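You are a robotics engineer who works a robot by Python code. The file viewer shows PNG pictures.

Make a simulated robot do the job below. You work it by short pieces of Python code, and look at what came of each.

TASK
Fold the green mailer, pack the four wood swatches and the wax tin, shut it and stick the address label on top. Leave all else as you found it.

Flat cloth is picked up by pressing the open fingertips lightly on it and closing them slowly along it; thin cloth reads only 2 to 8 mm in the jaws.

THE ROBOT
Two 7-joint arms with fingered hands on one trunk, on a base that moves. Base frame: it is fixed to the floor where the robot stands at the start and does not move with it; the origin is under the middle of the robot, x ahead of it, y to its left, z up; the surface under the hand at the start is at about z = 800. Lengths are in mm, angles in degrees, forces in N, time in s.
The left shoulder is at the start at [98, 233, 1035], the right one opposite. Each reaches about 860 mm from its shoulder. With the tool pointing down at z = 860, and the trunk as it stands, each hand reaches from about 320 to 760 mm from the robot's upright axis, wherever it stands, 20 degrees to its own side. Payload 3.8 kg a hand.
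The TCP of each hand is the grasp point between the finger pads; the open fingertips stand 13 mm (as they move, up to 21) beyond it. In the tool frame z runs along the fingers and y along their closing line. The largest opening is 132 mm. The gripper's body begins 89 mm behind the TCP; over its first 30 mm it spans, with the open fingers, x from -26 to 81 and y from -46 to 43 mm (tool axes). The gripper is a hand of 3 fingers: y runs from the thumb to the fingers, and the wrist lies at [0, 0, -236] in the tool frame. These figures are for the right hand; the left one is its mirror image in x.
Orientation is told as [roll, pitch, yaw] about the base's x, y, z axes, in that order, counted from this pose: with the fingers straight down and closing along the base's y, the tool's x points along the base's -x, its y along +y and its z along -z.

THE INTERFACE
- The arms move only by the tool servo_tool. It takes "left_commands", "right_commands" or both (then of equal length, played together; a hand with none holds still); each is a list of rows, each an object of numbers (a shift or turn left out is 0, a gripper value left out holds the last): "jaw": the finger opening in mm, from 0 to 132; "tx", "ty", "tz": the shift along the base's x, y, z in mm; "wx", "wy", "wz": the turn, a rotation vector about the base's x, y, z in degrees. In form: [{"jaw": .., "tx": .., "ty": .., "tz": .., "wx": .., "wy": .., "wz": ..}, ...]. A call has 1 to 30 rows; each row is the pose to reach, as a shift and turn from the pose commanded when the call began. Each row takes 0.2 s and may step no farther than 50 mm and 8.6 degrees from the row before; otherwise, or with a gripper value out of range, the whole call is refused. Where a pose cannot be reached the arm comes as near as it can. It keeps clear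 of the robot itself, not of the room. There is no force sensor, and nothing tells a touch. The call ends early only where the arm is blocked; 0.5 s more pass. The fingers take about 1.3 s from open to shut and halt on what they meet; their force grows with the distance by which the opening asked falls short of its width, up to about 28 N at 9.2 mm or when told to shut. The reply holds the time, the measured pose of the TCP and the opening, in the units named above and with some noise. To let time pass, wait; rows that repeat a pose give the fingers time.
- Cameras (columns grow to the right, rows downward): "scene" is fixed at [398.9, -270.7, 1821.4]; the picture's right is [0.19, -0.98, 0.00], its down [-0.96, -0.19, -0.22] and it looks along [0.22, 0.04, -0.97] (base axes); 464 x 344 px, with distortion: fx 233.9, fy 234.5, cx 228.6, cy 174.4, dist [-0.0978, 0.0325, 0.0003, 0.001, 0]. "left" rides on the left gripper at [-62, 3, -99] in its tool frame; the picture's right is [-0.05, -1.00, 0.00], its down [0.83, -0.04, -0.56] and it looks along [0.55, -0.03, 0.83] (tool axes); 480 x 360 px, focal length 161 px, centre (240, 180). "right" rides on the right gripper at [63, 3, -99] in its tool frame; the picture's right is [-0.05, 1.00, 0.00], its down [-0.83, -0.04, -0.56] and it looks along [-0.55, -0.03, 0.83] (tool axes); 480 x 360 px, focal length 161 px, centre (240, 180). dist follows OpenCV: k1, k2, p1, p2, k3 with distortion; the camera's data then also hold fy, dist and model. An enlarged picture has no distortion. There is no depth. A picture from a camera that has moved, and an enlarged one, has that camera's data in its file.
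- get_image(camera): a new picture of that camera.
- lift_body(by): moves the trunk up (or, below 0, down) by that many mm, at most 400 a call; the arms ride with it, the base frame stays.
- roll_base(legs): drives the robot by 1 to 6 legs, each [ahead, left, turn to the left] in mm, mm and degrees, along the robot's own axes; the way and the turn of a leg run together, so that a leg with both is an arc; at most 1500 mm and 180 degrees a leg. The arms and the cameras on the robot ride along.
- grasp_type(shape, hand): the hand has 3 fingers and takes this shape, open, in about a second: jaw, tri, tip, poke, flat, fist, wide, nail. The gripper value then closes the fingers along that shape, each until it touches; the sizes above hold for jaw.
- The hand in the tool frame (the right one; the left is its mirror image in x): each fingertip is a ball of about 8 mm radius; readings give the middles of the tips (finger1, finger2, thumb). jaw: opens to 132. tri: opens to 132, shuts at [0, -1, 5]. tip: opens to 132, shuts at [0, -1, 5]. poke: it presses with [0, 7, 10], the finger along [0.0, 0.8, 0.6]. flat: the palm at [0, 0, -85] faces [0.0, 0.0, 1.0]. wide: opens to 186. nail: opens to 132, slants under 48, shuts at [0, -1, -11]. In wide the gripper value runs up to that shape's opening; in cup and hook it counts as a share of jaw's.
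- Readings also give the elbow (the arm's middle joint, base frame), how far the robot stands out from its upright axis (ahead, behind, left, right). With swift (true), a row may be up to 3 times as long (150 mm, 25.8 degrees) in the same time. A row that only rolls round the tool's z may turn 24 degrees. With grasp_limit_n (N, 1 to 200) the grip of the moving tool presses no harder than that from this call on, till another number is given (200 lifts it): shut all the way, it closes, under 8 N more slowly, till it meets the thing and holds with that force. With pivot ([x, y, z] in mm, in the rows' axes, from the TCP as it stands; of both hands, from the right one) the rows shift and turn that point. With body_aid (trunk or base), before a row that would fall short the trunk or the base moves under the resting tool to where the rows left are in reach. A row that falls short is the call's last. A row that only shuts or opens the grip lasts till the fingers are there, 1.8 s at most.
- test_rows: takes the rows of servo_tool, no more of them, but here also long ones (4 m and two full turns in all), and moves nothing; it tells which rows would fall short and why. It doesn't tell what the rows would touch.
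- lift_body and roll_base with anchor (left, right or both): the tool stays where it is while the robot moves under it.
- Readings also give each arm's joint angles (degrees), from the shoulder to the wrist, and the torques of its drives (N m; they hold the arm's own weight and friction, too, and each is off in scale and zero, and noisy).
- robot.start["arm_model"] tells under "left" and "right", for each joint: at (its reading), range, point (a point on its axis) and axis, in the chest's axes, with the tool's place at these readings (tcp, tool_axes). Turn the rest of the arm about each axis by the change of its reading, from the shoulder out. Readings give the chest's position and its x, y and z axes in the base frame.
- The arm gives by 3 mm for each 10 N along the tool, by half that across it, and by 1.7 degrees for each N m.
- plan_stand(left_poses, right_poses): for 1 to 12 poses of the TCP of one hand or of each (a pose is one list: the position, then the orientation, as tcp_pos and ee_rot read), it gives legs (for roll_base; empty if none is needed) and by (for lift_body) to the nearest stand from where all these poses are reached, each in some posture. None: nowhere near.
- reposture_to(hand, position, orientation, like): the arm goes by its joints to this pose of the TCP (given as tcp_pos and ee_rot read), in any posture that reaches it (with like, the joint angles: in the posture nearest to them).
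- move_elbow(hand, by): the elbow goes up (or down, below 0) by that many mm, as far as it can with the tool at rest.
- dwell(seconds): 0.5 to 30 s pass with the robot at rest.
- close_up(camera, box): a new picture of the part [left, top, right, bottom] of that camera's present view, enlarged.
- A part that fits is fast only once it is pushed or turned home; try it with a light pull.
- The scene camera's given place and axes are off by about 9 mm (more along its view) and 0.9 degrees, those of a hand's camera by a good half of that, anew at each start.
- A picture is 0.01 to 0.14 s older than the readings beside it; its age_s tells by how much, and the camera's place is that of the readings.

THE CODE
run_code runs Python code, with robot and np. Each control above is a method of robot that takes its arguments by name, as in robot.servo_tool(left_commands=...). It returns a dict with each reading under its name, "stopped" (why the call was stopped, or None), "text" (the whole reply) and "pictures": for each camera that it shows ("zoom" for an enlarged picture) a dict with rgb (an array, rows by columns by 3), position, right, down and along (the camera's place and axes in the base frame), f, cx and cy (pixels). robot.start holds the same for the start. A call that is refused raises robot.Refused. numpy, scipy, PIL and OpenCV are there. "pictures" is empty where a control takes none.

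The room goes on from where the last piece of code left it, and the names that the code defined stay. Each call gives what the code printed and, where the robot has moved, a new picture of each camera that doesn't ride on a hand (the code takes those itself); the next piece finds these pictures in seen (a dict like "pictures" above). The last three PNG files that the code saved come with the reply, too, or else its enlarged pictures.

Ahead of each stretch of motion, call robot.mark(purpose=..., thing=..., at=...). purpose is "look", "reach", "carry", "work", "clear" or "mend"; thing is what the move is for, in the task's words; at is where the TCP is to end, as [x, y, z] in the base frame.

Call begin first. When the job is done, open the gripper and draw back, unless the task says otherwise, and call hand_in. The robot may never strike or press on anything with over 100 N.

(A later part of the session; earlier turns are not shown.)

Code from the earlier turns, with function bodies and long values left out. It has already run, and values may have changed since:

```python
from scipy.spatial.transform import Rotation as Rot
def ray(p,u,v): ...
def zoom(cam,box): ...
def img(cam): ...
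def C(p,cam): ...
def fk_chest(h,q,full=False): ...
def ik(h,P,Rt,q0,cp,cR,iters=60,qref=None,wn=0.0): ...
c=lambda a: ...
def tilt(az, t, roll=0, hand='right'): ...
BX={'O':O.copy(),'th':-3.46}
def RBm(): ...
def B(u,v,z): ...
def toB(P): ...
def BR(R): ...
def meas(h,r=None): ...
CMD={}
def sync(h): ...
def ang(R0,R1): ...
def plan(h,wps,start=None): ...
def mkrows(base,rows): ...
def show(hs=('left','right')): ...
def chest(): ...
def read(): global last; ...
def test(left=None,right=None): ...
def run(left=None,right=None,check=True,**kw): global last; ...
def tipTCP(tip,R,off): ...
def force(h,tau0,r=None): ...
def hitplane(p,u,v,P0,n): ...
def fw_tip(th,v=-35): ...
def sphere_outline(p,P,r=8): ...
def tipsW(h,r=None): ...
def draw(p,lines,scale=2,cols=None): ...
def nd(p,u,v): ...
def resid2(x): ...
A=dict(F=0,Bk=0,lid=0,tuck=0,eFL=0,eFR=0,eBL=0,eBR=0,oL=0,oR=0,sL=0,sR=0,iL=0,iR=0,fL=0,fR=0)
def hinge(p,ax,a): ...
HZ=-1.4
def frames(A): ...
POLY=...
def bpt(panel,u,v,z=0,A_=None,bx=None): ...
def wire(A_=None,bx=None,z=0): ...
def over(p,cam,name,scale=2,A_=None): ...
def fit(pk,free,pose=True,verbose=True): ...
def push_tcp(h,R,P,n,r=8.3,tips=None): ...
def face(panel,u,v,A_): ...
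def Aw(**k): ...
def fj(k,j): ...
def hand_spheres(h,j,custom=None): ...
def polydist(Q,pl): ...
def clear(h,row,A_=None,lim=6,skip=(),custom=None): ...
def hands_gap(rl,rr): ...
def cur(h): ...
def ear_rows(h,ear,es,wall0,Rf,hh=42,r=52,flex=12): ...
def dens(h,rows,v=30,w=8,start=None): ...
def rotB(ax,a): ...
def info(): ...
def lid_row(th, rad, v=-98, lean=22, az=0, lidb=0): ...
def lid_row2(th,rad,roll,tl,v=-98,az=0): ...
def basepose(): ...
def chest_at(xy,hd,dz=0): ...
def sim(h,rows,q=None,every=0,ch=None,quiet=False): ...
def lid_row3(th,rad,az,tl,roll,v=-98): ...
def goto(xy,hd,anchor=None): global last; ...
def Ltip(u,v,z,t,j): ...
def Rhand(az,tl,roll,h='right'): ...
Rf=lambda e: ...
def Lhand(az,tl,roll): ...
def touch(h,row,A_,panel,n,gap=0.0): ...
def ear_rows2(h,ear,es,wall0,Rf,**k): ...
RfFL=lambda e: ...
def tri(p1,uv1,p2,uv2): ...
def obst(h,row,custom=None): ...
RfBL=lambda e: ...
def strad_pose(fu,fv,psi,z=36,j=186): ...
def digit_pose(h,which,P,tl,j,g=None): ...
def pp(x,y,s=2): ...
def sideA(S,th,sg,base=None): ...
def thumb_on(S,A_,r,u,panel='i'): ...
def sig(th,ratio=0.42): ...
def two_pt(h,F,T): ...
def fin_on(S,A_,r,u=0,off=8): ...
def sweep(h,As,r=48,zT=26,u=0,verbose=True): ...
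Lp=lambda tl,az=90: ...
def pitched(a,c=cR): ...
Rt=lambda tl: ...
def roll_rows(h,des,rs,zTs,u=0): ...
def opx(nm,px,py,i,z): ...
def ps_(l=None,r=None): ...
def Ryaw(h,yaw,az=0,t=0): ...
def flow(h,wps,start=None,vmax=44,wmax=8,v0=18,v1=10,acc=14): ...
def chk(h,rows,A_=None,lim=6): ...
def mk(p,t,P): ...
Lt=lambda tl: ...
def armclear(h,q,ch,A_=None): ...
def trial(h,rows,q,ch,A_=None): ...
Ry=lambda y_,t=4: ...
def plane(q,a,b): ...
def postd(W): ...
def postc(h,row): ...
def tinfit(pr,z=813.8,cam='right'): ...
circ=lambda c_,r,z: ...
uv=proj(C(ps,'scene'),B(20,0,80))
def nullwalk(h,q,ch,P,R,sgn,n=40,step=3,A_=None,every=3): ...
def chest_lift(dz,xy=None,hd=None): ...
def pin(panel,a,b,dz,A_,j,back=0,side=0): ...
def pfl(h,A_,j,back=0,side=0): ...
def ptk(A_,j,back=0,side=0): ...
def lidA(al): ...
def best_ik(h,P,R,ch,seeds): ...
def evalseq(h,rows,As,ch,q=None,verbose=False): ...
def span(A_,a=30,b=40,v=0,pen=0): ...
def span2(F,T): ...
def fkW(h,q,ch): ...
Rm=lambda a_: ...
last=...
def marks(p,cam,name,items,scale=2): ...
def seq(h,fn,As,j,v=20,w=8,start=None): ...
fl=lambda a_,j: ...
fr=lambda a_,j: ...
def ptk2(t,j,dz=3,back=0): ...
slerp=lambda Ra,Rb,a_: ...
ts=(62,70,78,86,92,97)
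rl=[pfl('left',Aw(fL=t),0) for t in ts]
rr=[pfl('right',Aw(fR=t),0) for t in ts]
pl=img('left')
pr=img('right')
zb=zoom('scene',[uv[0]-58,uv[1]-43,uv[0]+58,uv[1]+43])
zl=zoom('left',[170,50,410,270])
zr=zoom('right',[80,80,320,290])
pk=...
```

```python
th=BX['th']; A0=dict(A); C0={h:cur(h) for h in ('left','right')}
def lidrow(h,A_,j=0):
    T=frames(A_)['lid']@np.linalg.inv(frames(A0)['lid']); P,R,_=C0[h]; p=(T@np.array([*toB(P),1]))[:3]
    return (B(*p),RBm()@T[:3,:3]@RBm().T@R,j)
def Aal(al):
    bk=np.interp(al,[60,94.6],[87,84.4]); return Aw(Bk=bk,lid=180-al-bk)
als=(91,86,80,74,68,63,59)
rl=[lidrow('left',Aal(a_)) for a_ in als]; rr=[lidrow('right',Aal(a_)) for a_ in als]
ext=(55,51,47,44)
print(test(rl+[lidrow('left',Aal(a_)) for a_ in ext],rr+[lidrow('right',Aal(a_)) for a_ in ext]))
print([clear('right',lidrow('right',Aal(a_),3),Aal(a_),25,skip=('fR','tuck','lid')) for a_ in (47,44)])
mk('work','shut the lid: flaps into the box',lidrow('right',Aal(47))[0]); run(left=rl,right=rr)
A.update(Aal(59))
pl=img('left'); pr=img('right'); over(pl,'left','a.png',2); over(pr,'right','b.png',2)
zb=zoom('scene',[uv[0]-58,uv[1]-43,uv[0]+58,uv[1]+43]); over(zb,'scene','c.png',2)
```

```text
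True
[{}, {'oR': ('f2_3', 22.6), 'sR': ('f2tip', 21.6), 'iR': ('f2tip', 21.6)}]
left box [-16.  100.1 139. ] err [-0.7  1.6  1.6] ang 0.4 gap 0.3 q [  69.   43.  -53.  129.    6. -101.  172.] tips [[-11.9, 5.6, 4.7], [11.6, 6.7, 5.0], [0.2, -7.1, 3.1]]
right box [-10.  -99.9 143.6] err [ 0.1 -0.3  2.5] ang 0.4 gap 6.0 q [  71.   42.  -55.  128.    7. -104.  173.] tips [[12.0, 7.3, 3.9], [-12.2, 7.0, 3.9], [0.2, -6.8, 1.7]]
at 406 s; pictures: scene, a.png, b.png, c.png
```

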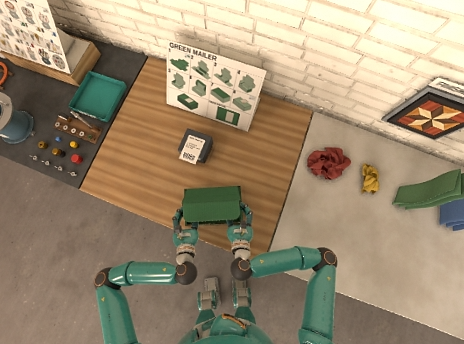

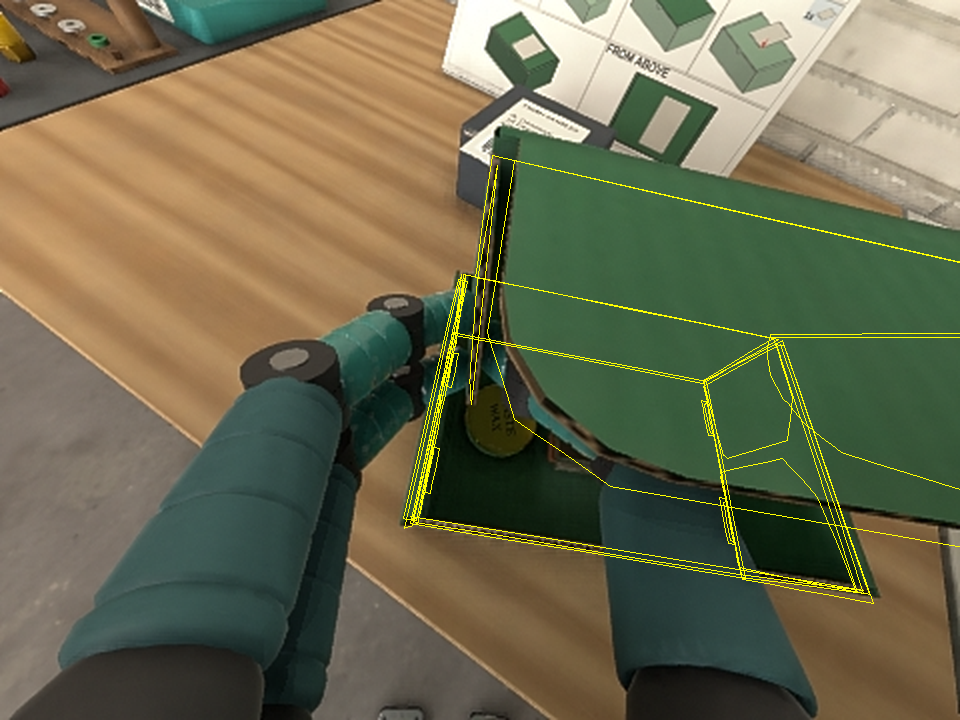

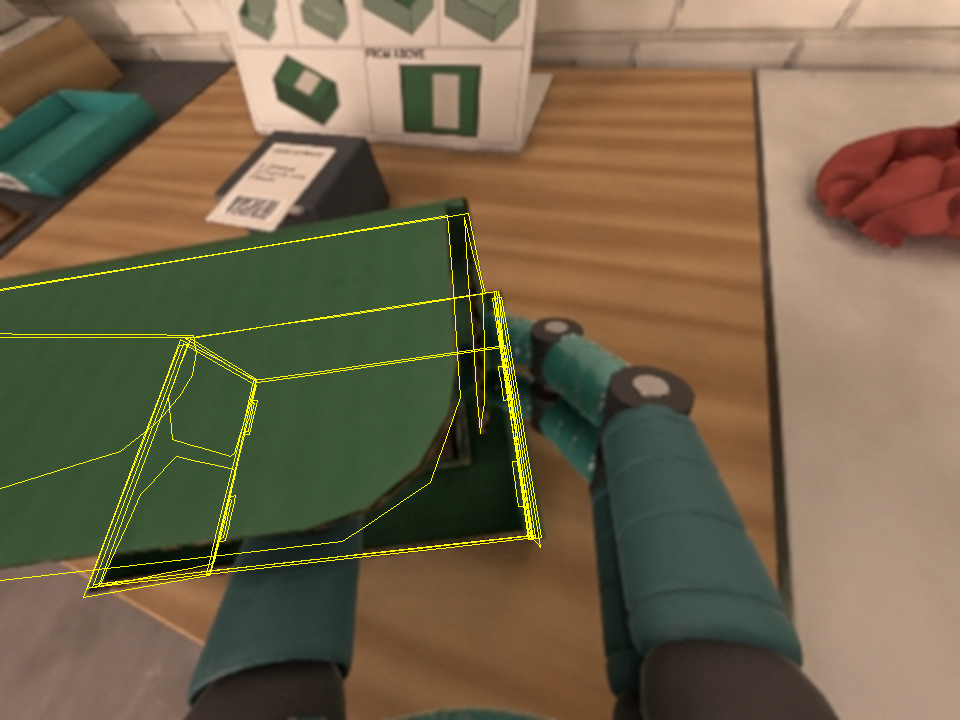

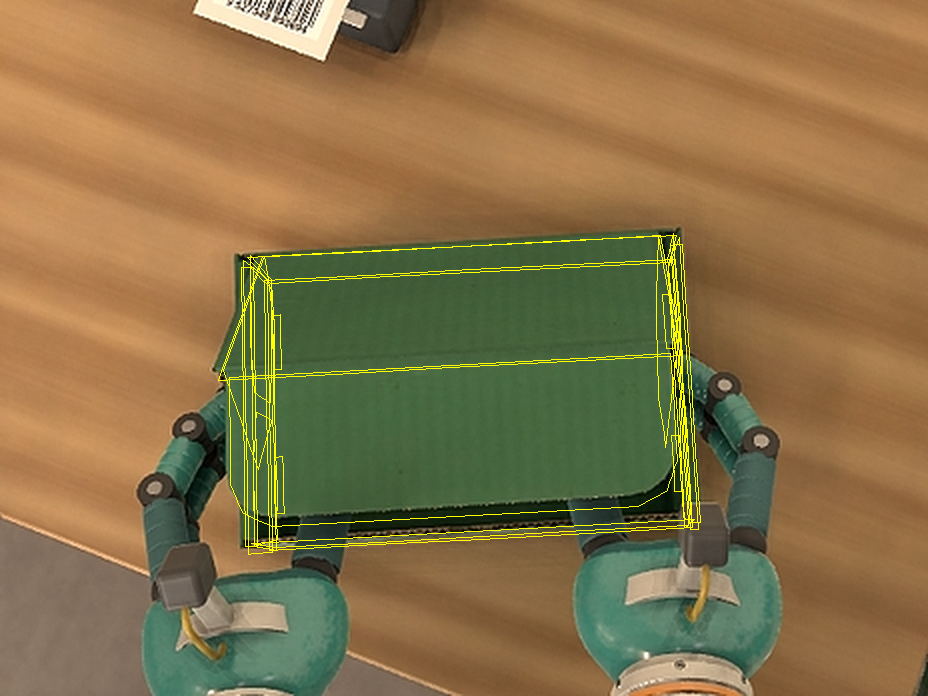

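```python
ext=(55,51,47,44)
rl=[lidrow('left',Aal(a_)) for a_ in ext]; rr=[lidrow('right',Aal(a_)) for a_ in ext]
run(left=rl,right=rr); A.update(Aal(44)); info(); print(toB(last['left_elbow']).round(0),toB(last['right_elbow']).round(0))
zl=zoom('left',[160,50,400,290]); zr=zoom('right',[80,80,320,320])
marks(zl,'left','a.png',[('lid',290.5,104.5),('fL',262,168),('F',-146.5,114),('F',-146.5,0),('Bk',146.5,112.5)])
marks(zr,'right','b.png',[('lid',290.5,-104.5),('fR',262,-168),('F',-146.5,-114),('F',-146.5,0),('Bk',146.5,-112.5)])
zb=zoom('scene',[uv[0]-58,uv[1]-43,uv[0]+58,uv[1]+43]); over(zb,'scene','c.png',2)
```

```text
left box [-29.3 100.8 111.4] err [0.  2.3 0.4] ang 0.3 gap 0.3 q [ 55.  40. -58. 129. -24. -93. 172.] tips [[-11.9, 5.6, 4.7], [11.6, 6.7, 5.0], [0.2, -7.1, 3.1]]
right box [-24.9 -99.2 116.7] err [0.4 0.5 0.7] ang 0.2 gap 5.7 q [ 59.  39. -62. 128. -24. -98. 173.] tips [[12.0, 7.3, 3.9], [-12.2, 7.0, 3.9], [0.2, -6.8, 1.7]]
['time: 407.2', "left joints allow a turn about the tool's z of: [360.0, -50.0]", "right joints allow a turn about the tool's z of: [50.0, -360.0]", 'trunk travel left (down, up): [-427.0, 54.0]', 'robot x, y, heading: [-87.1, -360.5, 16.4]', 'stands out: [550.0, 280.0, 452.0, 439.0]', 'chest position: [-62.6, -355.7, 1130.3]', 'chest axes: [[0.9031, 0.2665, -0.3366], [-0.283, 0.9591, 0.0001], [0.3229, 0.0952, 0.9416]]']
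[-308.  374.  112.] [-267. -385.  125.]
at 407 s; pictures: scene, a.png, b.png, c.png
```

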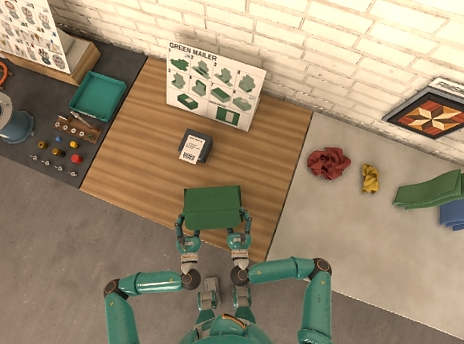

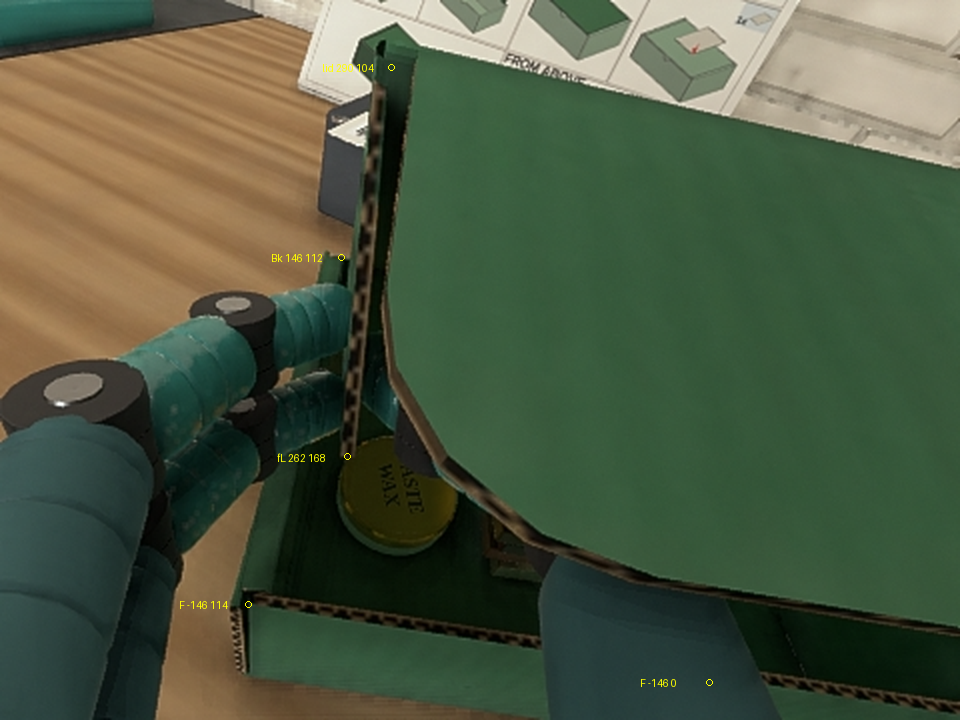

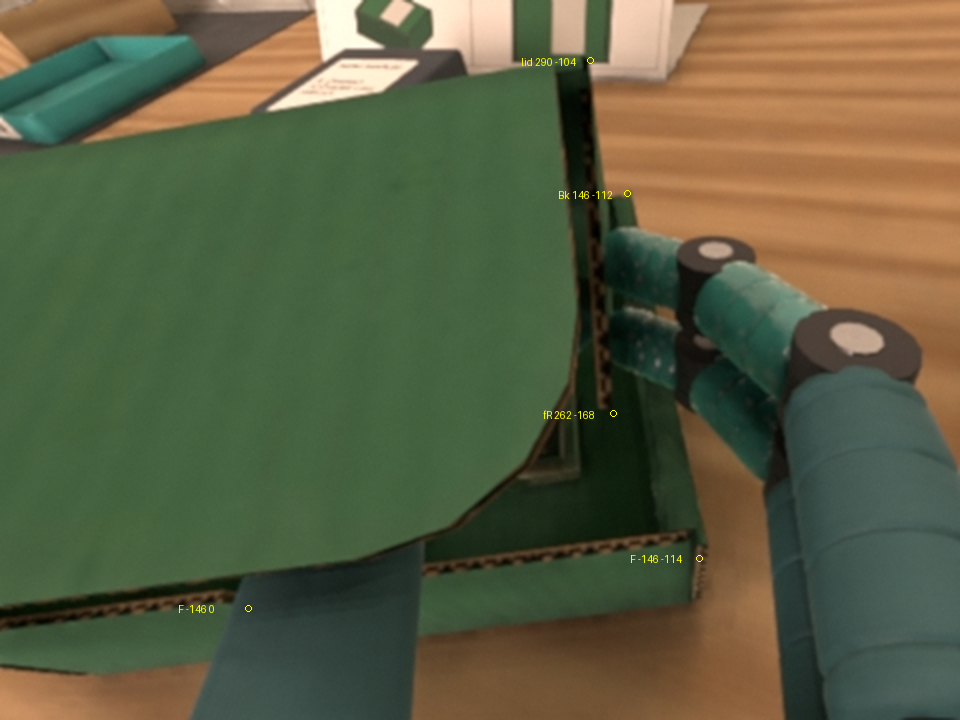

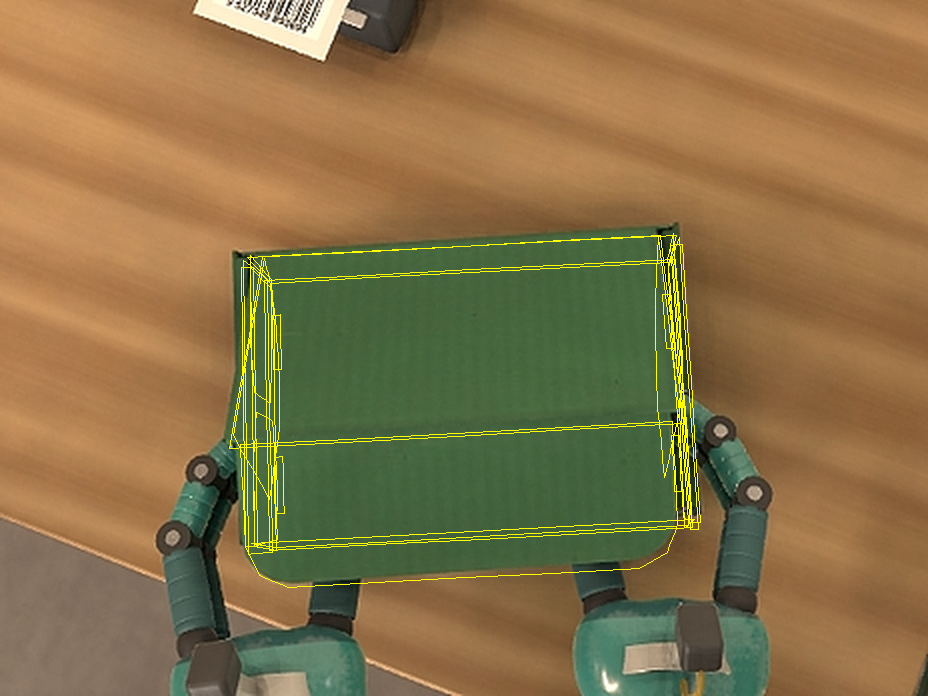

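```python
pk=[(zl,'left','lid',290.5,104.5,382,46,2),(zl,'left','fL',284,104.5,379,90,2),(zl,'left','fL',262,168,348,452,2),(zl,'left','F',-146.5,112.5,246,597,2),(zl,'left','Bk',146.5,112.5,332,255,2),(zl,'left','tuck',357.5,81,655,578,2),
(zr,'right','lid',290.5,-104.5,585,62,2),(zr,'right','fR',284,-104.5,586,88,2),(zr,'right','fR',262,-168,605,406,2),(zr,'right','F',-146.5,-112.5,690,537,2),(zr,'right','Bk',146.5,-112.5,627,196,2),(zr,'right','tuck',357.5,-81,358,557,2)]
fit(pk,['Bk','lid','fL','fR','tuck','F']); th=BX['th']; print(BX,'alpha',180-A['Bk']-A['lid'])
for p_,cam,pn,a_,b_,x_,y_,sc in pk:
    q=C(p_,cam); d=ray(q,*pp(x_,y_)); Pm=bpt(pn,a_,b_,HZ); t=(Pm-q['position'])@d; print(pn,a_,b_,((q['position']+t*d-Pm)@RBm()).round(1))
def Ac(al,t,bk=None): bk=A['Bk'] if bk is None else bk; return Aw(Bk=bk,lid=180-al-bk,tuck=t,fL=89,fR=89)
for al,t in ((44,55),(43,75),(40,95),(36,110),(31,115),(28,113),(24,110),(20,105),(0,90)):
    a_=Ac(al,t); r=span(a_,32,42); print(al,t,'crease',toB(bpt('lid',290.5,0,HZ,a_)).round(0),'tip outer',toB(bpt('tuck',357.5,0,-2.8,a_)).round(0),'tcp',toB(r[0]).round(0),'j',round(r[2]),'tilt',round(np.degrees(np.arcsin((r[1][:,2]@RBm())[0]))),clear('right',r,a_,3))
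print('F top inner',toB(bpt('F',-146.5,0,0)).round(1))
```

```text
shift [-2.8  0.7  0.5] {'Bk': np.float64(84.8), 'lid': np.float64(50.9), 'fL': np.float64(96.4), 'fR': np.float64(95.9), 'tuck': np.float64(51.5), 'F': np.float64(96.7)} res [2.2 0.1 1.2 1.9 2.1 1.3 0.9 2.2 0.5 1.1 2.3 1.3]
{'O': array([ 446.83546902, -199.48685621,  803.1       ]), 'th': np.float64(15.295372270561941)} alpha 44.21733906636878
lid 290.5 104.5 [0.4 0.7 2.1]
fL 284 104.5 [-0.   0.1 -0.1]
fL 262 168 [1.  0.1 0.7]
F -146.5 112.5 [-0.6  1.9 -0. ]
Bk 146.5 112.5 [0.4 2.  0.8]
tuck 357.5 81 [-0.9 -0.9  0.3]
lid 290.5 -104.5 [-0.3 -0.3 -0.8]
fR 284 -104.5 [-0.9  0.2 -2. ]
fR 262 -168 [ 0.5 -0.1  0.3]
F -146.5 -112.5 [ 0.6 -0.9  0.2]
Bk 146.5 -112.5 [-0.9 -1.8 -1.1]
tuck 357.5 -81 [ 0.8 -0.9 -0.3]
44 55 crease [-23.   0. 171.] tip outer [-89.  -0. 159.] tcp [-28.  -0. 168.] j 58 tilt -12 {'lid': ('f1tip', 0.0), 'tuck': ('thtip', -0.0)}
43 75 crease [-25.   0. 169.] tip outer [-82.   0. 135.] tcp [-30.  -0. 159.] j 54 tilt 1 {'lid': ('f1tip', 0.0), 'tuck': ('thtip', -0.0)}
40 95 crease [-30.   0. 163.] tip outer [-69.  -0. 109.] tcp [-31.   0. 146.] j 48 tilt 15 {'lid': ('f2tip', 0.0), 'tuck': ('thtip', -0.0)}
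36 110 crease [-36.   0. 155.] tip outer [-56.  -0.  91.] tcp [-32.  -0. 135.] j 42 tilt 29 {'lid': ('f1tip', 0.0), 'tuck': ('thtip', -0.0)}
31 115 crease [-43.   0. 145.] tip outer [-51.   0.  78.] tcp [-36.   0. 124.] j 40 tilt 37 {'lid': ('f1tip', 0.0), 'tuck': ('thtip', -0.0)}
28 113 crease [-47.   0. 138.] tip outer [-54.  -0.  72.] tcp [-39.   0. 118.] j 41 tilt 38 {'lid': ('f1tip', 0.0), 'tuck': ('thtip', -0.0)}
24 110 crease [-51.  -0. 129.] tip outer [-57.  -0.  63.] tcp [-43.   0. 110.] j 42 tilt 41 {'lid': ('f1tip', 0.0), 'tuck': ('thtip', -0.0)}
20 105 crease [-55.   0. 120.] tip outer [-62.  -0.  53.] tcp [-47.   0. 102.] j 44 tilt 41 {'F': ('thtip', -0.6), 'lid': ('f2tip', -0.0), 'tuck': ('thtip', -0.0)}
0 90 crease [-63.  -0.  71.] tip outer [-65.   0.   4.] tcp [-55.   0.  58.] j 50 tilt 53 {'F': ('thtip', -7.0), 'lid': ('f1tip', 0.0), 'tuck': ('thtip', -0.0)}
F top inner [-64.1   0.   70.4]
at 407 s; pictures: none, as the robot has not moved
```

```python
A['F']=92.4; fit(pk,['Bk','lid','fL','fR','tuck']); th=BX['th']; print(BX,'alpha',180-A['Bk']-A['lid'])
over(zl,'left','a.png',2); over(zr,'right','b.png',2)
P0,R0,_=cur('right'); ax=R0[:,2]
S0=span(Ac(44,52),32,42); pre=(S0[0]-S0[1][:,2]*14,S0[1],S0[2]+6); print(toB(pre[0]).round(0),ang(R0,pre[1]))
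Ag=Aw(fR=89)
r1=plan('right',[(P0,R0,12,5),(P0-ax*4,R0,24,5)])
Ra=BR(Rot.from_euler('y',22,degrees=True).as_matrix())@RBm().T@R0
wps=[(P0-ax*36+RBm()@[0,-8,0],R0,24),(B(-92,-150,140),slerp(R0,pre[1],0.14),24),(B(-92,-190,182),slerp(R0,pre[1],0.38),32),(B(-66,-130,222),slerp(R0,pre[1],0.66),50),(B(-40,-40,210),slerp(R0,pre[1],0.93),62),pre]
r2=flow('right',wps,start=r1[-1],vmax=40,v0=14,v1=10)
print(len(r2)); chk('right',r2,Ag,lim=8); print(min(hands_gap(cur('left'),r)[2] for r in r2)); print(test(None,r1+r2)); sim('right',r1+r2,every=3)
```

```text
shift [5.2 1.4 0. ] {'Bk': np.float64(89.1), 'lid': np.float64(46.7), 'fL': np.float64(96.4), 'fR': np.float64(95.9), 'tuck': np.float64(51.5)} res [2.1 0.2 1.2 1.9 2.1 1.2 1.  2.3 0.6 1.1 2.5 1.4]
{'O': array([ 451.99474949, -198.07618653,  803.1       ]), 'th': np.float64(15.297163049222306)} alpha 44.13643153800846
[-30.  -0. 183.] 123.84105973373752
19
0 [ 432. -310.  924.] 24 {'fR': ('f2tip', 6.1)} {}
66
right ['right hand would fall short: row 6, 7, 8, 9, 10, 11, 12, 13, 14, 15, 16, 17, 18, 19, 20, 21 (row 6: joint 4 at its end (1 is at the shoulder); short by 20.0 mm and 7.0 degrees; another posture of the arm reaches the last pose; with body_aid the robot looks for a place from which the rows are in reach)']
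False
0 [ 37.  19. -39. 127. -36. -82. 145.] 0.0 17
3 [ 26.   9. -33. 135. -39. -77. 129.] 0.0 9
6 [ 30.  16. -11. 144.   2. -96. 102.] 45.0 0
9 [  47.   37.    2.  143.   46. -110.  104.] 0.0 1
12 [  72.   57.  -20.  124.   76. -100.  105.] 0.0 15
15 [ 96.  54. -46. 101.  93. -98.  89.] 0.0 17
18 [ 112.   36.  -67.   70.  104. -102.   66.] 0.0 13
right n 21 worst err, margin [45.  0.] end q [ 116.   27.  -74.   57.  107. -102.   57.]
at 407 s; pictures: scene, a.png, b.png
```

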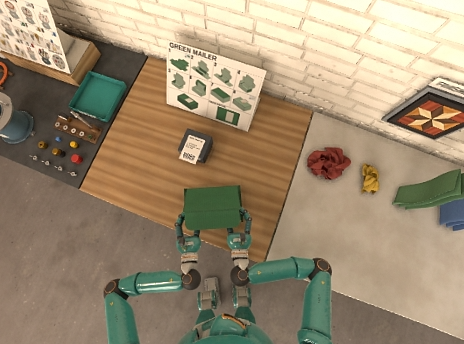

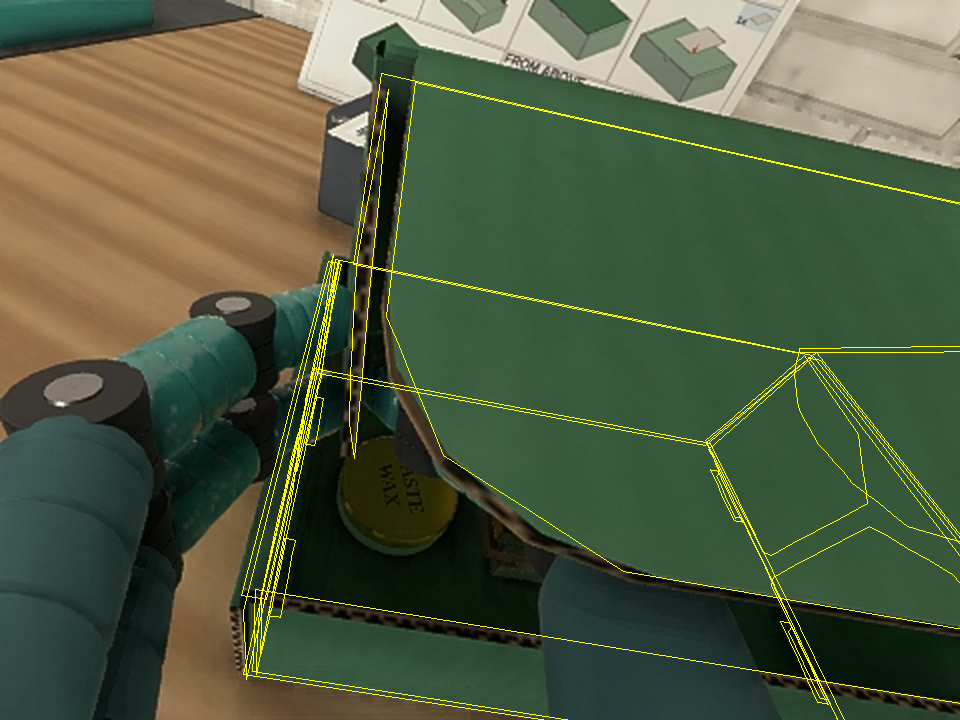

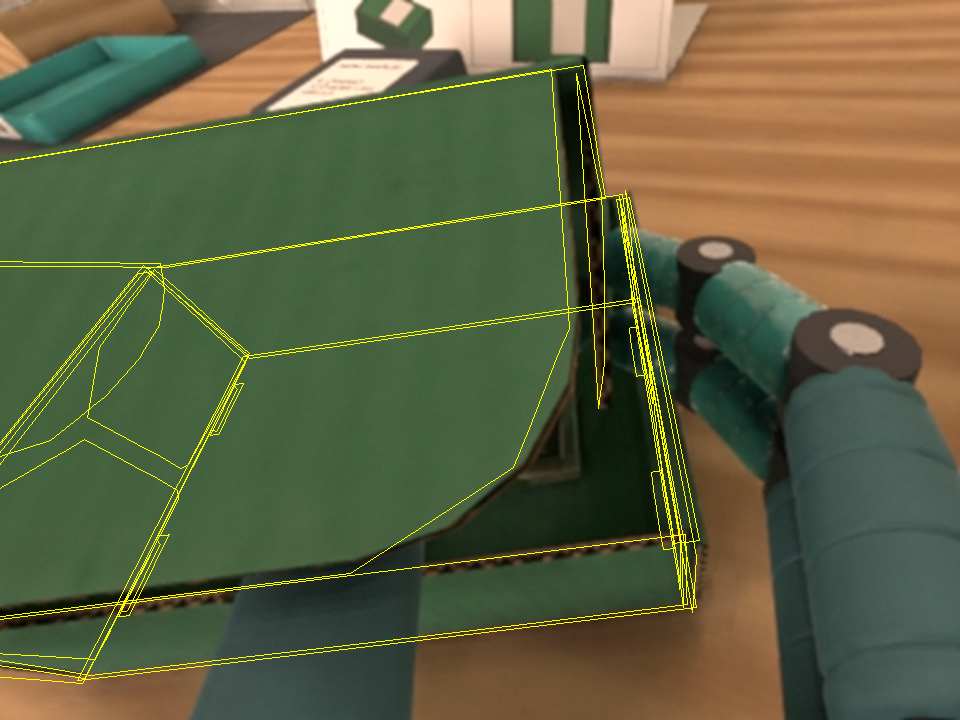

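```python
wps=[(P0-ax*36+RBm()@[0,-6,0],R0,22),(B(-70,-135,130),slerp(R0,pre[1],0.03),18),(B(-58,-178,146),slerp(R0,pre[1],0.12),18),(B(-36,-182,186),slerp(R0,pre[1],0.36),28),(B(-30,-122,222),slerp(R0,pre[1],0.66),48),(B(-30,-40,208),slerp(R0,pre[1],0.93),62),pre]
r2=flow('right',wps,start=r1[-1],vmax=40,v0=14,v1=10)
print(len(r2)); chk('right',r2,Ag,lim=9); print(min(hands_gap(cur('left'),r)[2] for r in r2)); print(test(None,r1+r2)); sim('right',r1+r2,every=3); print(trial('right',r1+r2,last['right_joint angles'],chest(),Ag))
```

```text
19
0 [ 429. -307.  924.] 23 {'fR': ('f2tip', 2.5)} {}
66
True
0 [ 37.  19. -39. 127. -36. -82. 145.] 0.0 17
3 [ 26.   9. -33. 135. -39. -76. 129.] 0.0 9
6 [ 34.  21.  -7. 143.   7. -91. 105.] 0.0 1
9 [  51.   37.   -2.  132.   42. -103.  102.] 0.0 12
12 [  74.   53.  -21.  116.   71. -100.  100.] 0.0 15
15 [ 96.  51. -45.  95.  90. -99.  85.] 0.0 16
18 [ 112.   35.  -66.   68.  103. -103.   65.] 0.0 12
right n 21 worst err, margin [0.  0.4] end q [ 115.   27.  -74.   57.  107. -103.   57.]
(array([ 115.42669682,   27.29709569,  -73.56034706,   56.53409959,
        106.78887966, -102.57248456,   57.28339431]), np.float64(0.0), 0, (114, 'fore', 'tuck', array([ 134., -583.,  814.]), 0))
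at 407 s; pictures: scene
```

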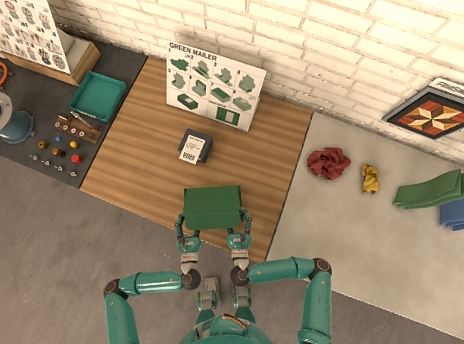

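```python
def tabclear(h,q,ch):
    cp,cR=ch; p,R,pts,axs=fk_chest(h,q,True); W=cp+pts@cR.T; best=1e9
    for a_,b_,r0,r1_ in ((1,3,68,60),(3,5,60,48)):
        t=np.linspace(0,1,12); S_=W[a_]+t[:,None]*(W[b_]-W[a_]); rad=r0+(r1_-r0)*t
        dx=np.maximum(0,(334+(S_[:,1]-10)*0.155-S_[:,0])*0.988); dz=np.maximum(0,S_[:,2]-802); best=min(best,(np.hypot(dx,dz)-rad).min())
    return round(best)
for wn in (0,0.01,0.05):
    q=np.array(last['right_joint angles']); out=[]
    for P,R,j in r1+r2:
        q,e,m,el=ik('right',P,R,q,*chest(),iters=12,wn=wn); out.append((tabclear('right',q,chest()),round(e)))
    print(wn,out[:12],q.round(0))
```

```text
0 [(65, 0), (64, 0), (60, 0), (64, 0), (97, 0), (146, 9), (184, 0), (218, 0), (247, 0), (265, 0), (273, 0), (277, 0)] [ 112.   26.  -65.   56.   99. -107.   58.]
0.01 [(56, 0), (46, 0), (33, 0), (28, 0), (48, 0), (84, 5), (112, 0), (141, 0), (168, 0), (191, 0), (209, 0), (223, 0)] [ 110.   25.  -61.   56.   96. -109.   59.]
0.05 [(23, 0), (-3, 0), (12, 0), (39, 0), (42, 0), (21, 0), (3, 0), (10, 0), (39, 0), (74, 0), (114, 0), (155, 0)] [ 116.   27.  -74.   57.  107. -102.   57.]
at 407 s; pictures: none, as the robot has not moved
```

```python
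yw=lambda R,a_: Rot.from_euler('z',a_,degrees=True).as_matrix()@R
r1=plan('right',[(P0+RBm()@[0,-1.5,0],R0,12,5),(P0-ax*4+RBm()@[0,-4,0],R0,24,5)])
wps=[(P0-ax*36+RBm()@[0,-9,0],R0,22),(B(-68,-137,130),yw(slerp(R0,pre[1],0.03),-5),18),(B(-55,-183,146),yw(slerp(R0,pre[1],0.12),-9),18),(B(-34,-186,186),yw(slerp(R0,pre[1],0.36),-5),28),(B(-30,-122,222),slerp(R0,pre[1],0.66),48),(B(-30,-40,208),slerp(R0,pre[1],0.93),62),pre]
r2=flow('right',wps,start=r1[-1],vmax=40,v0=14,v1=10)
chk('right',r2,Ag,lim=9); print(min(hands_gap(cur('left'),r)[2] for r in r2)); sim('right',r1+r2)
mk('reach','lid and tuck',S0[0]); 
if test(None,r1+r2): run(right=r1+r2[:5])
print(toB(last['right_elbow']).round(0),tabclear('right',last['right_joint angles'],chest()))
pr=img('right'); over(pr,'right','b.png',2,Ag); pl=img('left'); over(pl,'left','a.png',2,Ag)
```

```text
0 [ 430. -311.  924.] 23 {'fR': ('f2tip', 6.0)} {}
66
right n 22 worst err, margin [0.  2.3] end q [ 115.   27.  -74.   57.  107. -103.   57.]
right box [ -44.9 -186.   156.7] err [ 1.1 -0.7 -1.7] ang 0.3 gap 21.5 q [ 44.  44. -26. 142.   6. -94. 138.] tips [[12.4, 18.1, 4.5], [-11.8, 18.5, 5.1], [0.3, -18.9, 4.2]]
[-334. -437.  111.] 50
at 409 s; pictures: scene, b.png, a.png
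```

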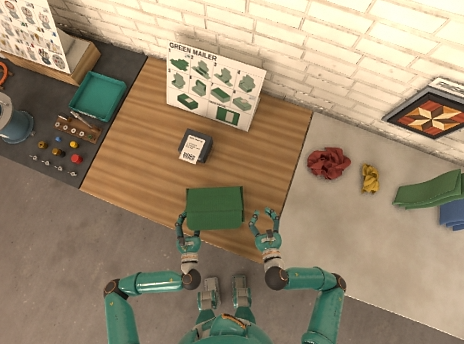

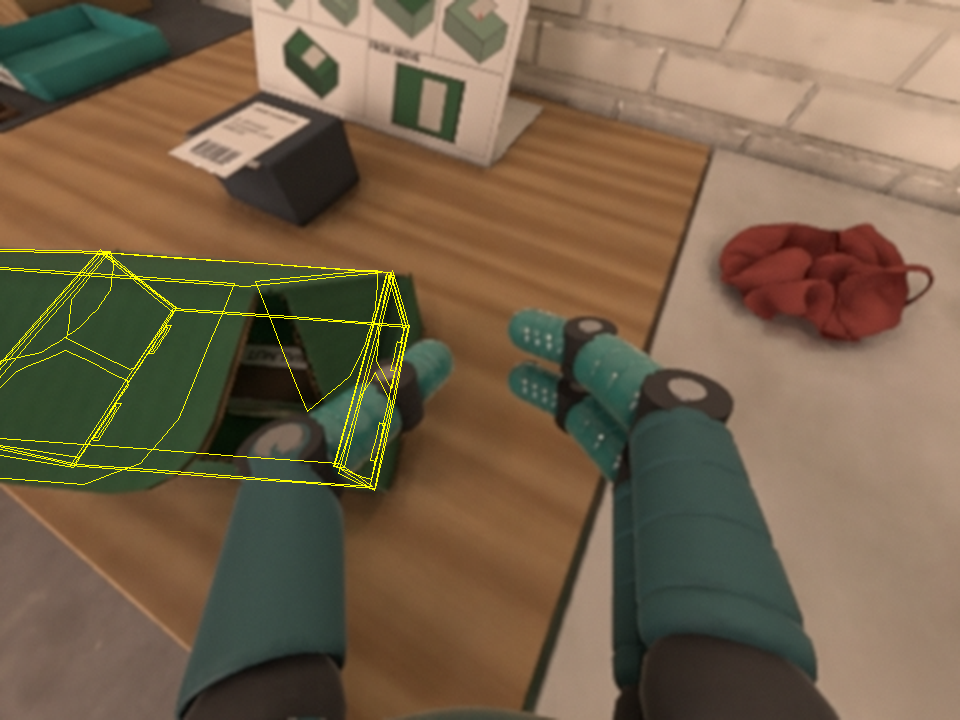

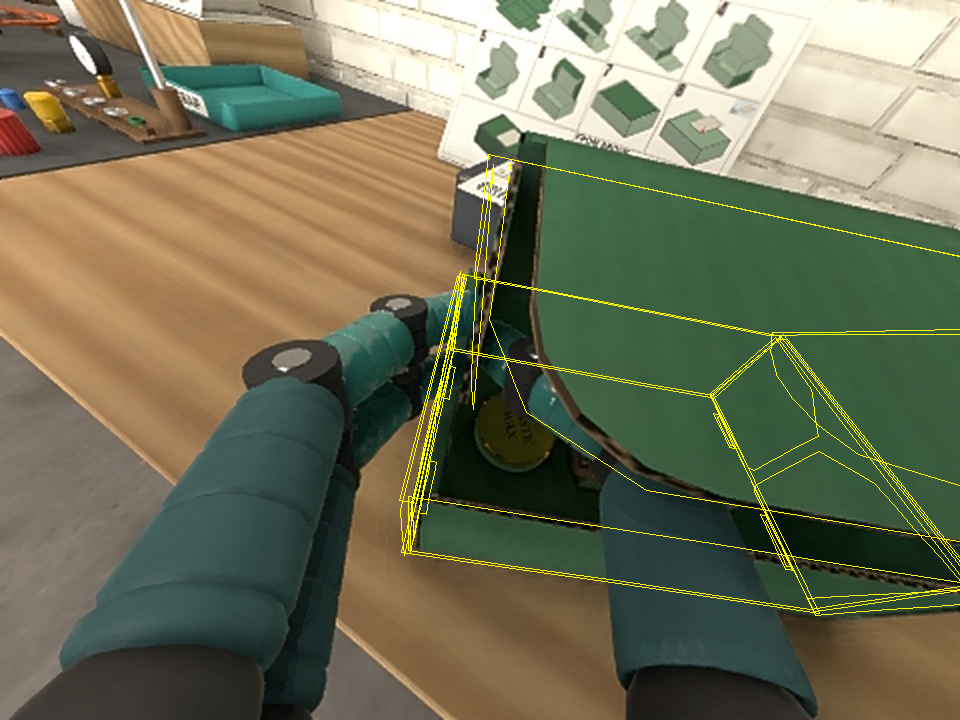

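```python
zl=zoom('left',[180,50,480,300]); zr=zoom('right',[30,110,250,275])
marks(zl,'left','a.png',[('lid',290.5,104.5),('fL',262,168),('F',-146.5,112.5),('F',-146.5,0),('Bk',146.5,112.5),('tuck',357.5,81)])
marks(zr,'right','b.png',[('lid',290.5,-104.5),('fR',262,-168),('F',-146.5,-112.5),('Bk',146.5,-112.5),('tuck',357.5,-81)])
zb=zoom('scene',[uv[0]-58,uv[1]-43,uv[0]+58,uv[1]+43]); over(zb,'scene','c.png',2)
```

```text
at 409 s; pictures: a.png, b.png, c.png
```

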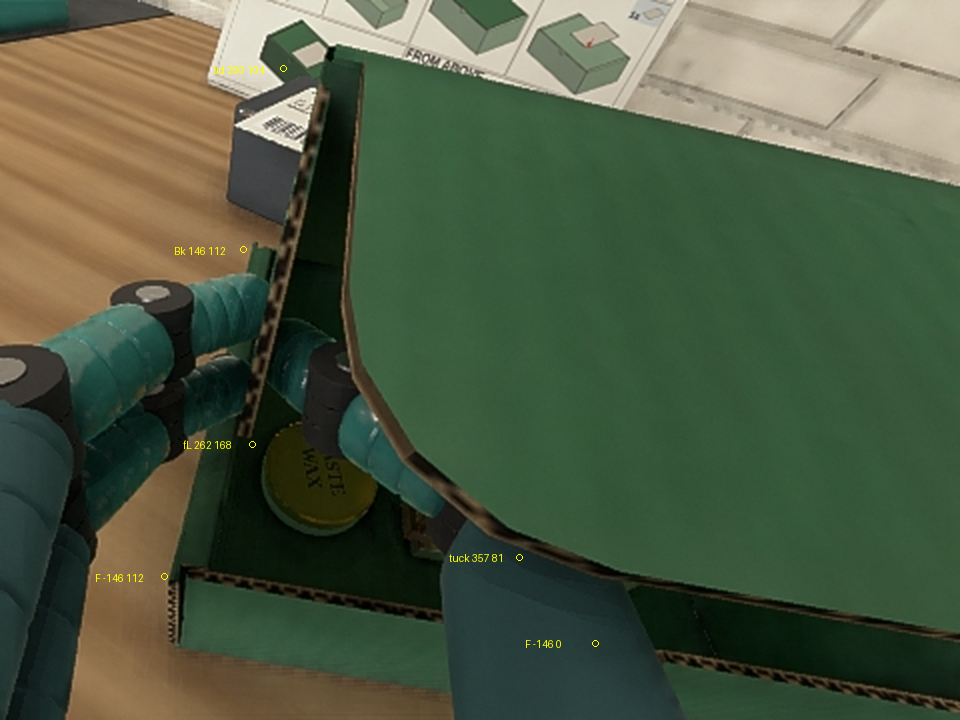

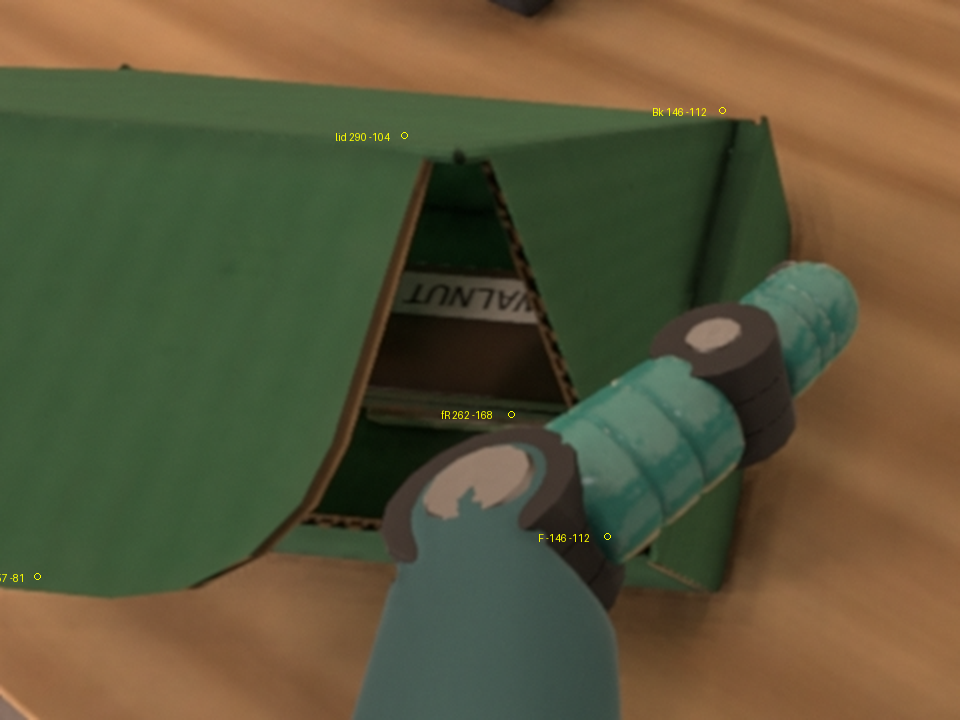

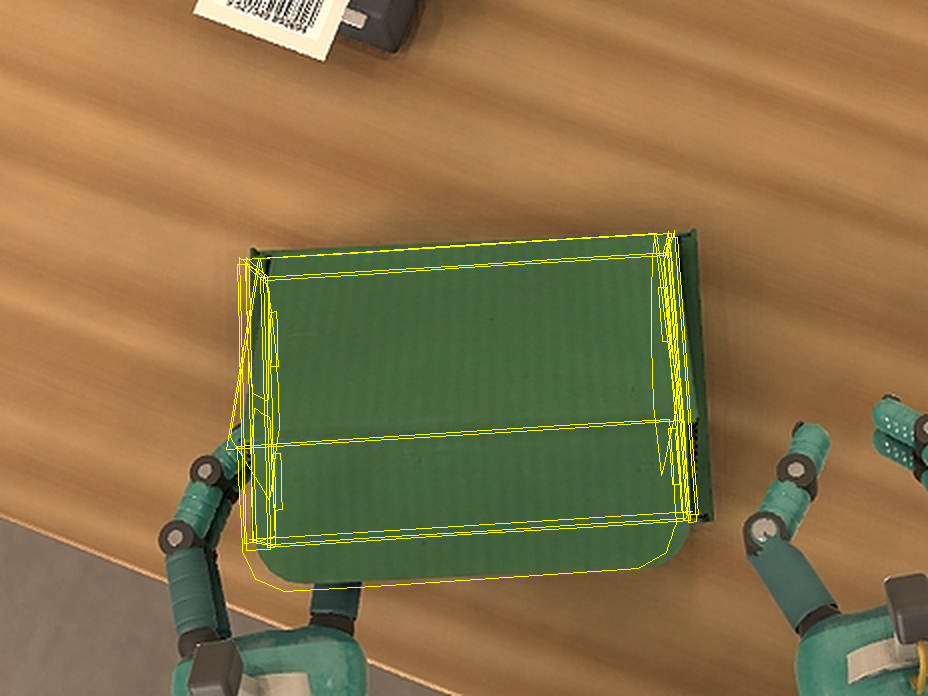

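```python
pk=[(zl,'left','lid',290.5,104.5,329,52,2),(zl,'left','fL',284,104.5,322,92,2),(zl,'left','fL',262,168,244,434,2),(zl,'left','F',-146.5,112.5,186,573,2),(zl,'left','Bk',146.5,112.5,261,247,2),(zl,'left','tuck',357.5,81,618,574,2),
(zr,'right','lid',290.5,-104.5,459,157,2),(zr,'right','fR',284,-104.5,486,163,2),(zr,'right','F',-146.5,-112.5,648,550,2),(zr,'right','Bk',146.5,-112.5,757,122,2),(zr,'right','tuck',357.5,-81,115,596,2)]
A['fR']=87; fit(pk,['Bk','lid','fL','tuck']); th=BX['th']; al0=180-A['Bk']-A['lid']; print(BX,'alpha',al0)
S0=span(Ac(al0,A['tuck']),32,42); pre=(S0[0]-S0[1][:,2]*12,S0[1],S0[2]+4); R0=CMD['right'][1]
wps=[(B(-32,-176,192),slerp(R0,pre[1],0.25),28),(B(-30,-115,222),slerp(R0,pre[1],0.58),48),(B(-30,-40,208),slerp(R0,pre[1],0.9),62),pre]
r2=flow('right',wps,vmax=40,v0=22,v1=10); chk('right',r2,lim=9); print(len(r2),min(hands_gap(cur('left'),r)[2] for r in r2))
run(right=r2)
pr=img('right'); over(pr,'right','b.png',2); pl=img('left'); over(pl,'left','a.png',2)
```

```text
shift [ 2.1 -8.7 -1.2] {'Bk': np.float64(89.3), 'lid': np.float64(46.5), 'fL': np.float64(87.1), 'tuck': np.float64(53.3)} res [3.5 1.9 0.7 2.6 3.4 1.8 1.3 2.6 3.2 2.5 1.3]
{'O': array([ 454.06745527, -206.81719857,  803.1       ]), 'th': np.float64(14.120964624462127)} alpha 44.19353048460754
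15 70
right box [-31.6  -1.3 182.2] err [-0.8 -1.3  1.6] ang 0.2 gap 61.5 q [ 111.   29.  -66.   60.  101. -106.   60.] tips [[11.7, 38.2, 4.6], [-12.4, 38.8, 5.4], [0.9, -40.0, 4.3]]
at 412 s; pictures: scene, b.png, a.png
```

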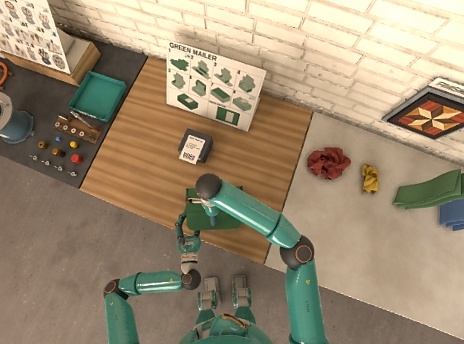

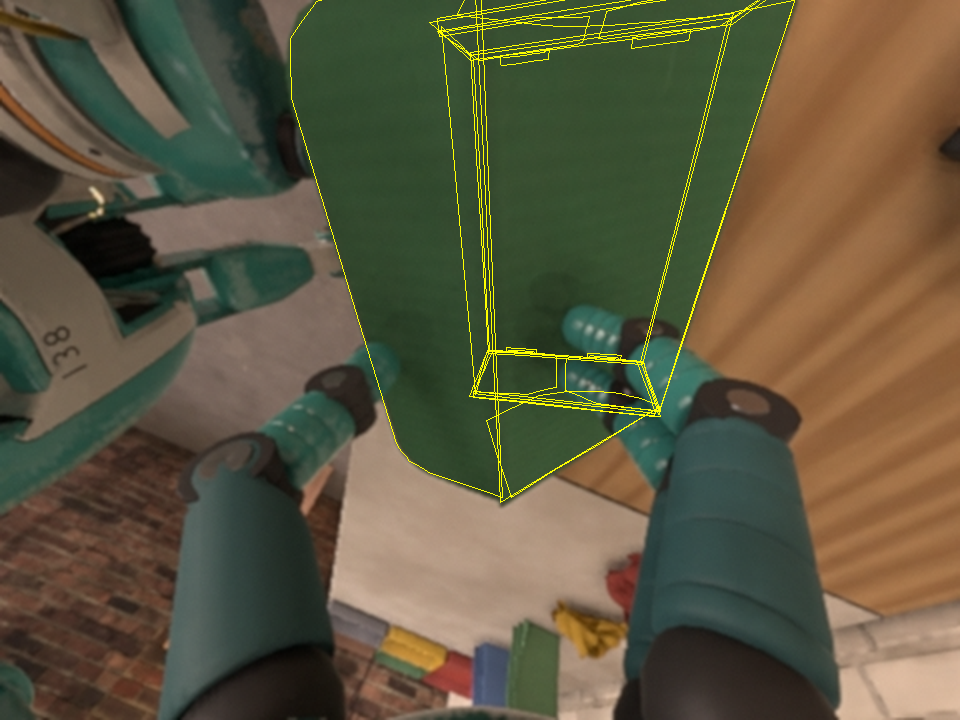

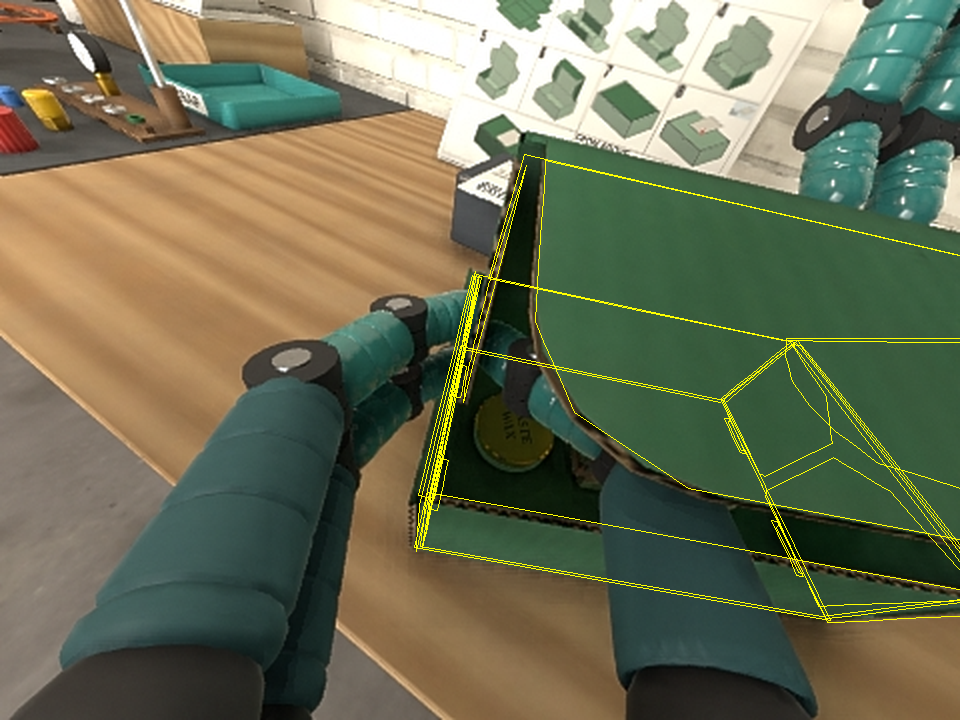

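```python
P0,R0,_=cur('left'); ax=R0[:,2]
l1=plan('left',[(P0,R0,0,5),(P0,R0,12,5),(P0-ax*4,R0,24,5)])
rollz=lambda R,a_: R@Rot.from_euler('z',a_,degrees=True).as_matrix()
RLv=yw(BR(Rot.from_euler('y',12,degrees=True).as_matrix())@RBm().T@R0,-6); RLv=rollz(RLv,14)
wps=[(P0-ax*36+RBm()@[0,3,0],R0,22),(B(-72,145,126),yw(R0,3),18),(B(-62,188,136),slerp(R0,RLv,0.4),18),(B(-46,212,152),RLv,20)]
l2=flow('left',wps,start=l1[-1],vmax=38,v0=14,v1=14)
chk('left',l2,lim=8); sim('left',l1+l2,every=2)
S1=(S0[0]-S0[1][:,2]*1.5,S0[1],S0[2]); r1=plan('right',[S1+(6,)])
print(len(r1),test(l1+l2,r1))
q=np.array(last['left_joint angles']); out=[]
for P,R,j in l1+l2:
    q,e,m,el=ik('left',P,R,q,*chest(),iters=12,wn=0.005); out.append((tabclear('left',q,chest()),round(e)))
print(out)
```

```text
0 [ 378. -119.  919.] 23 {'fL': ('f2tip', 4.5)} {}
0 [ 34.  19. -35. 128. -34. -77. 145.] 0.0 16
2 [ 29.  11. -30. 128. -36. -71. 136.] 0.0 16
4 [ 22.   5. -30. 134. -39. -71. 129.] 0.0 10
6 [ 22.  11. -15. 141. -19. -74. 116.] 0.0 3
8 [ 30.  19.  -5. 141.   1. -85. 104.] 0.0 3
left n 10 worst err, margin [0.  2.4] end q [ 32.  20.  -4. 140.   3. -88. 102.]
2 True
[(163, 0), (163, 0), (166, 0), (177, 0), (193, 0), (204, 0), (226, 0), (244, 0), (256, 0), (261, 0)]
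at 412 s; pictures: scene
```

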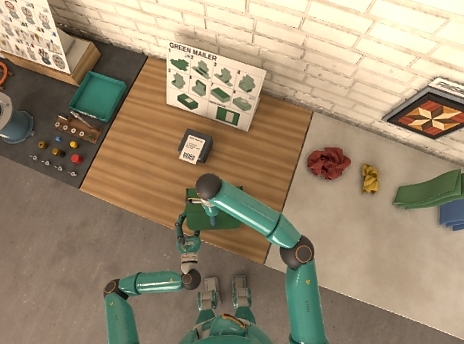

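```python
mk('clear','left lid flap',l2[-1][0]); run(left=l1+l2,right=r1)
pr=img('right'); over(pr,'right','b.png',2); pl=img('left'); over(pl,'left','a.png',2)
```

```text
left box [-45.4 211.1 152.3] err [ 0.6 -0.9  0.3] ang 0.3 gap 20.3 q [ 40.  53. -23. 141.  11. -84. 138.] tips [[-11.2, 16.9, 4.6], [11.7, 16.9, 4.3], [0.2, -18.4, 4.3]]
right box [-31.7  -0.6 172. ] err [ 1.5 -0.6  1.6] ang 0.2 gap 58.7 q [ 110.   29.  -66.   61.  100. -105.   61.] tips [[11.5, 36.6, 4.8], [-11.9, 37.1, 4.9], [-0.6, -38.2, 4.5]]
at 415 s; pictures: scene, b.png, a.png
```

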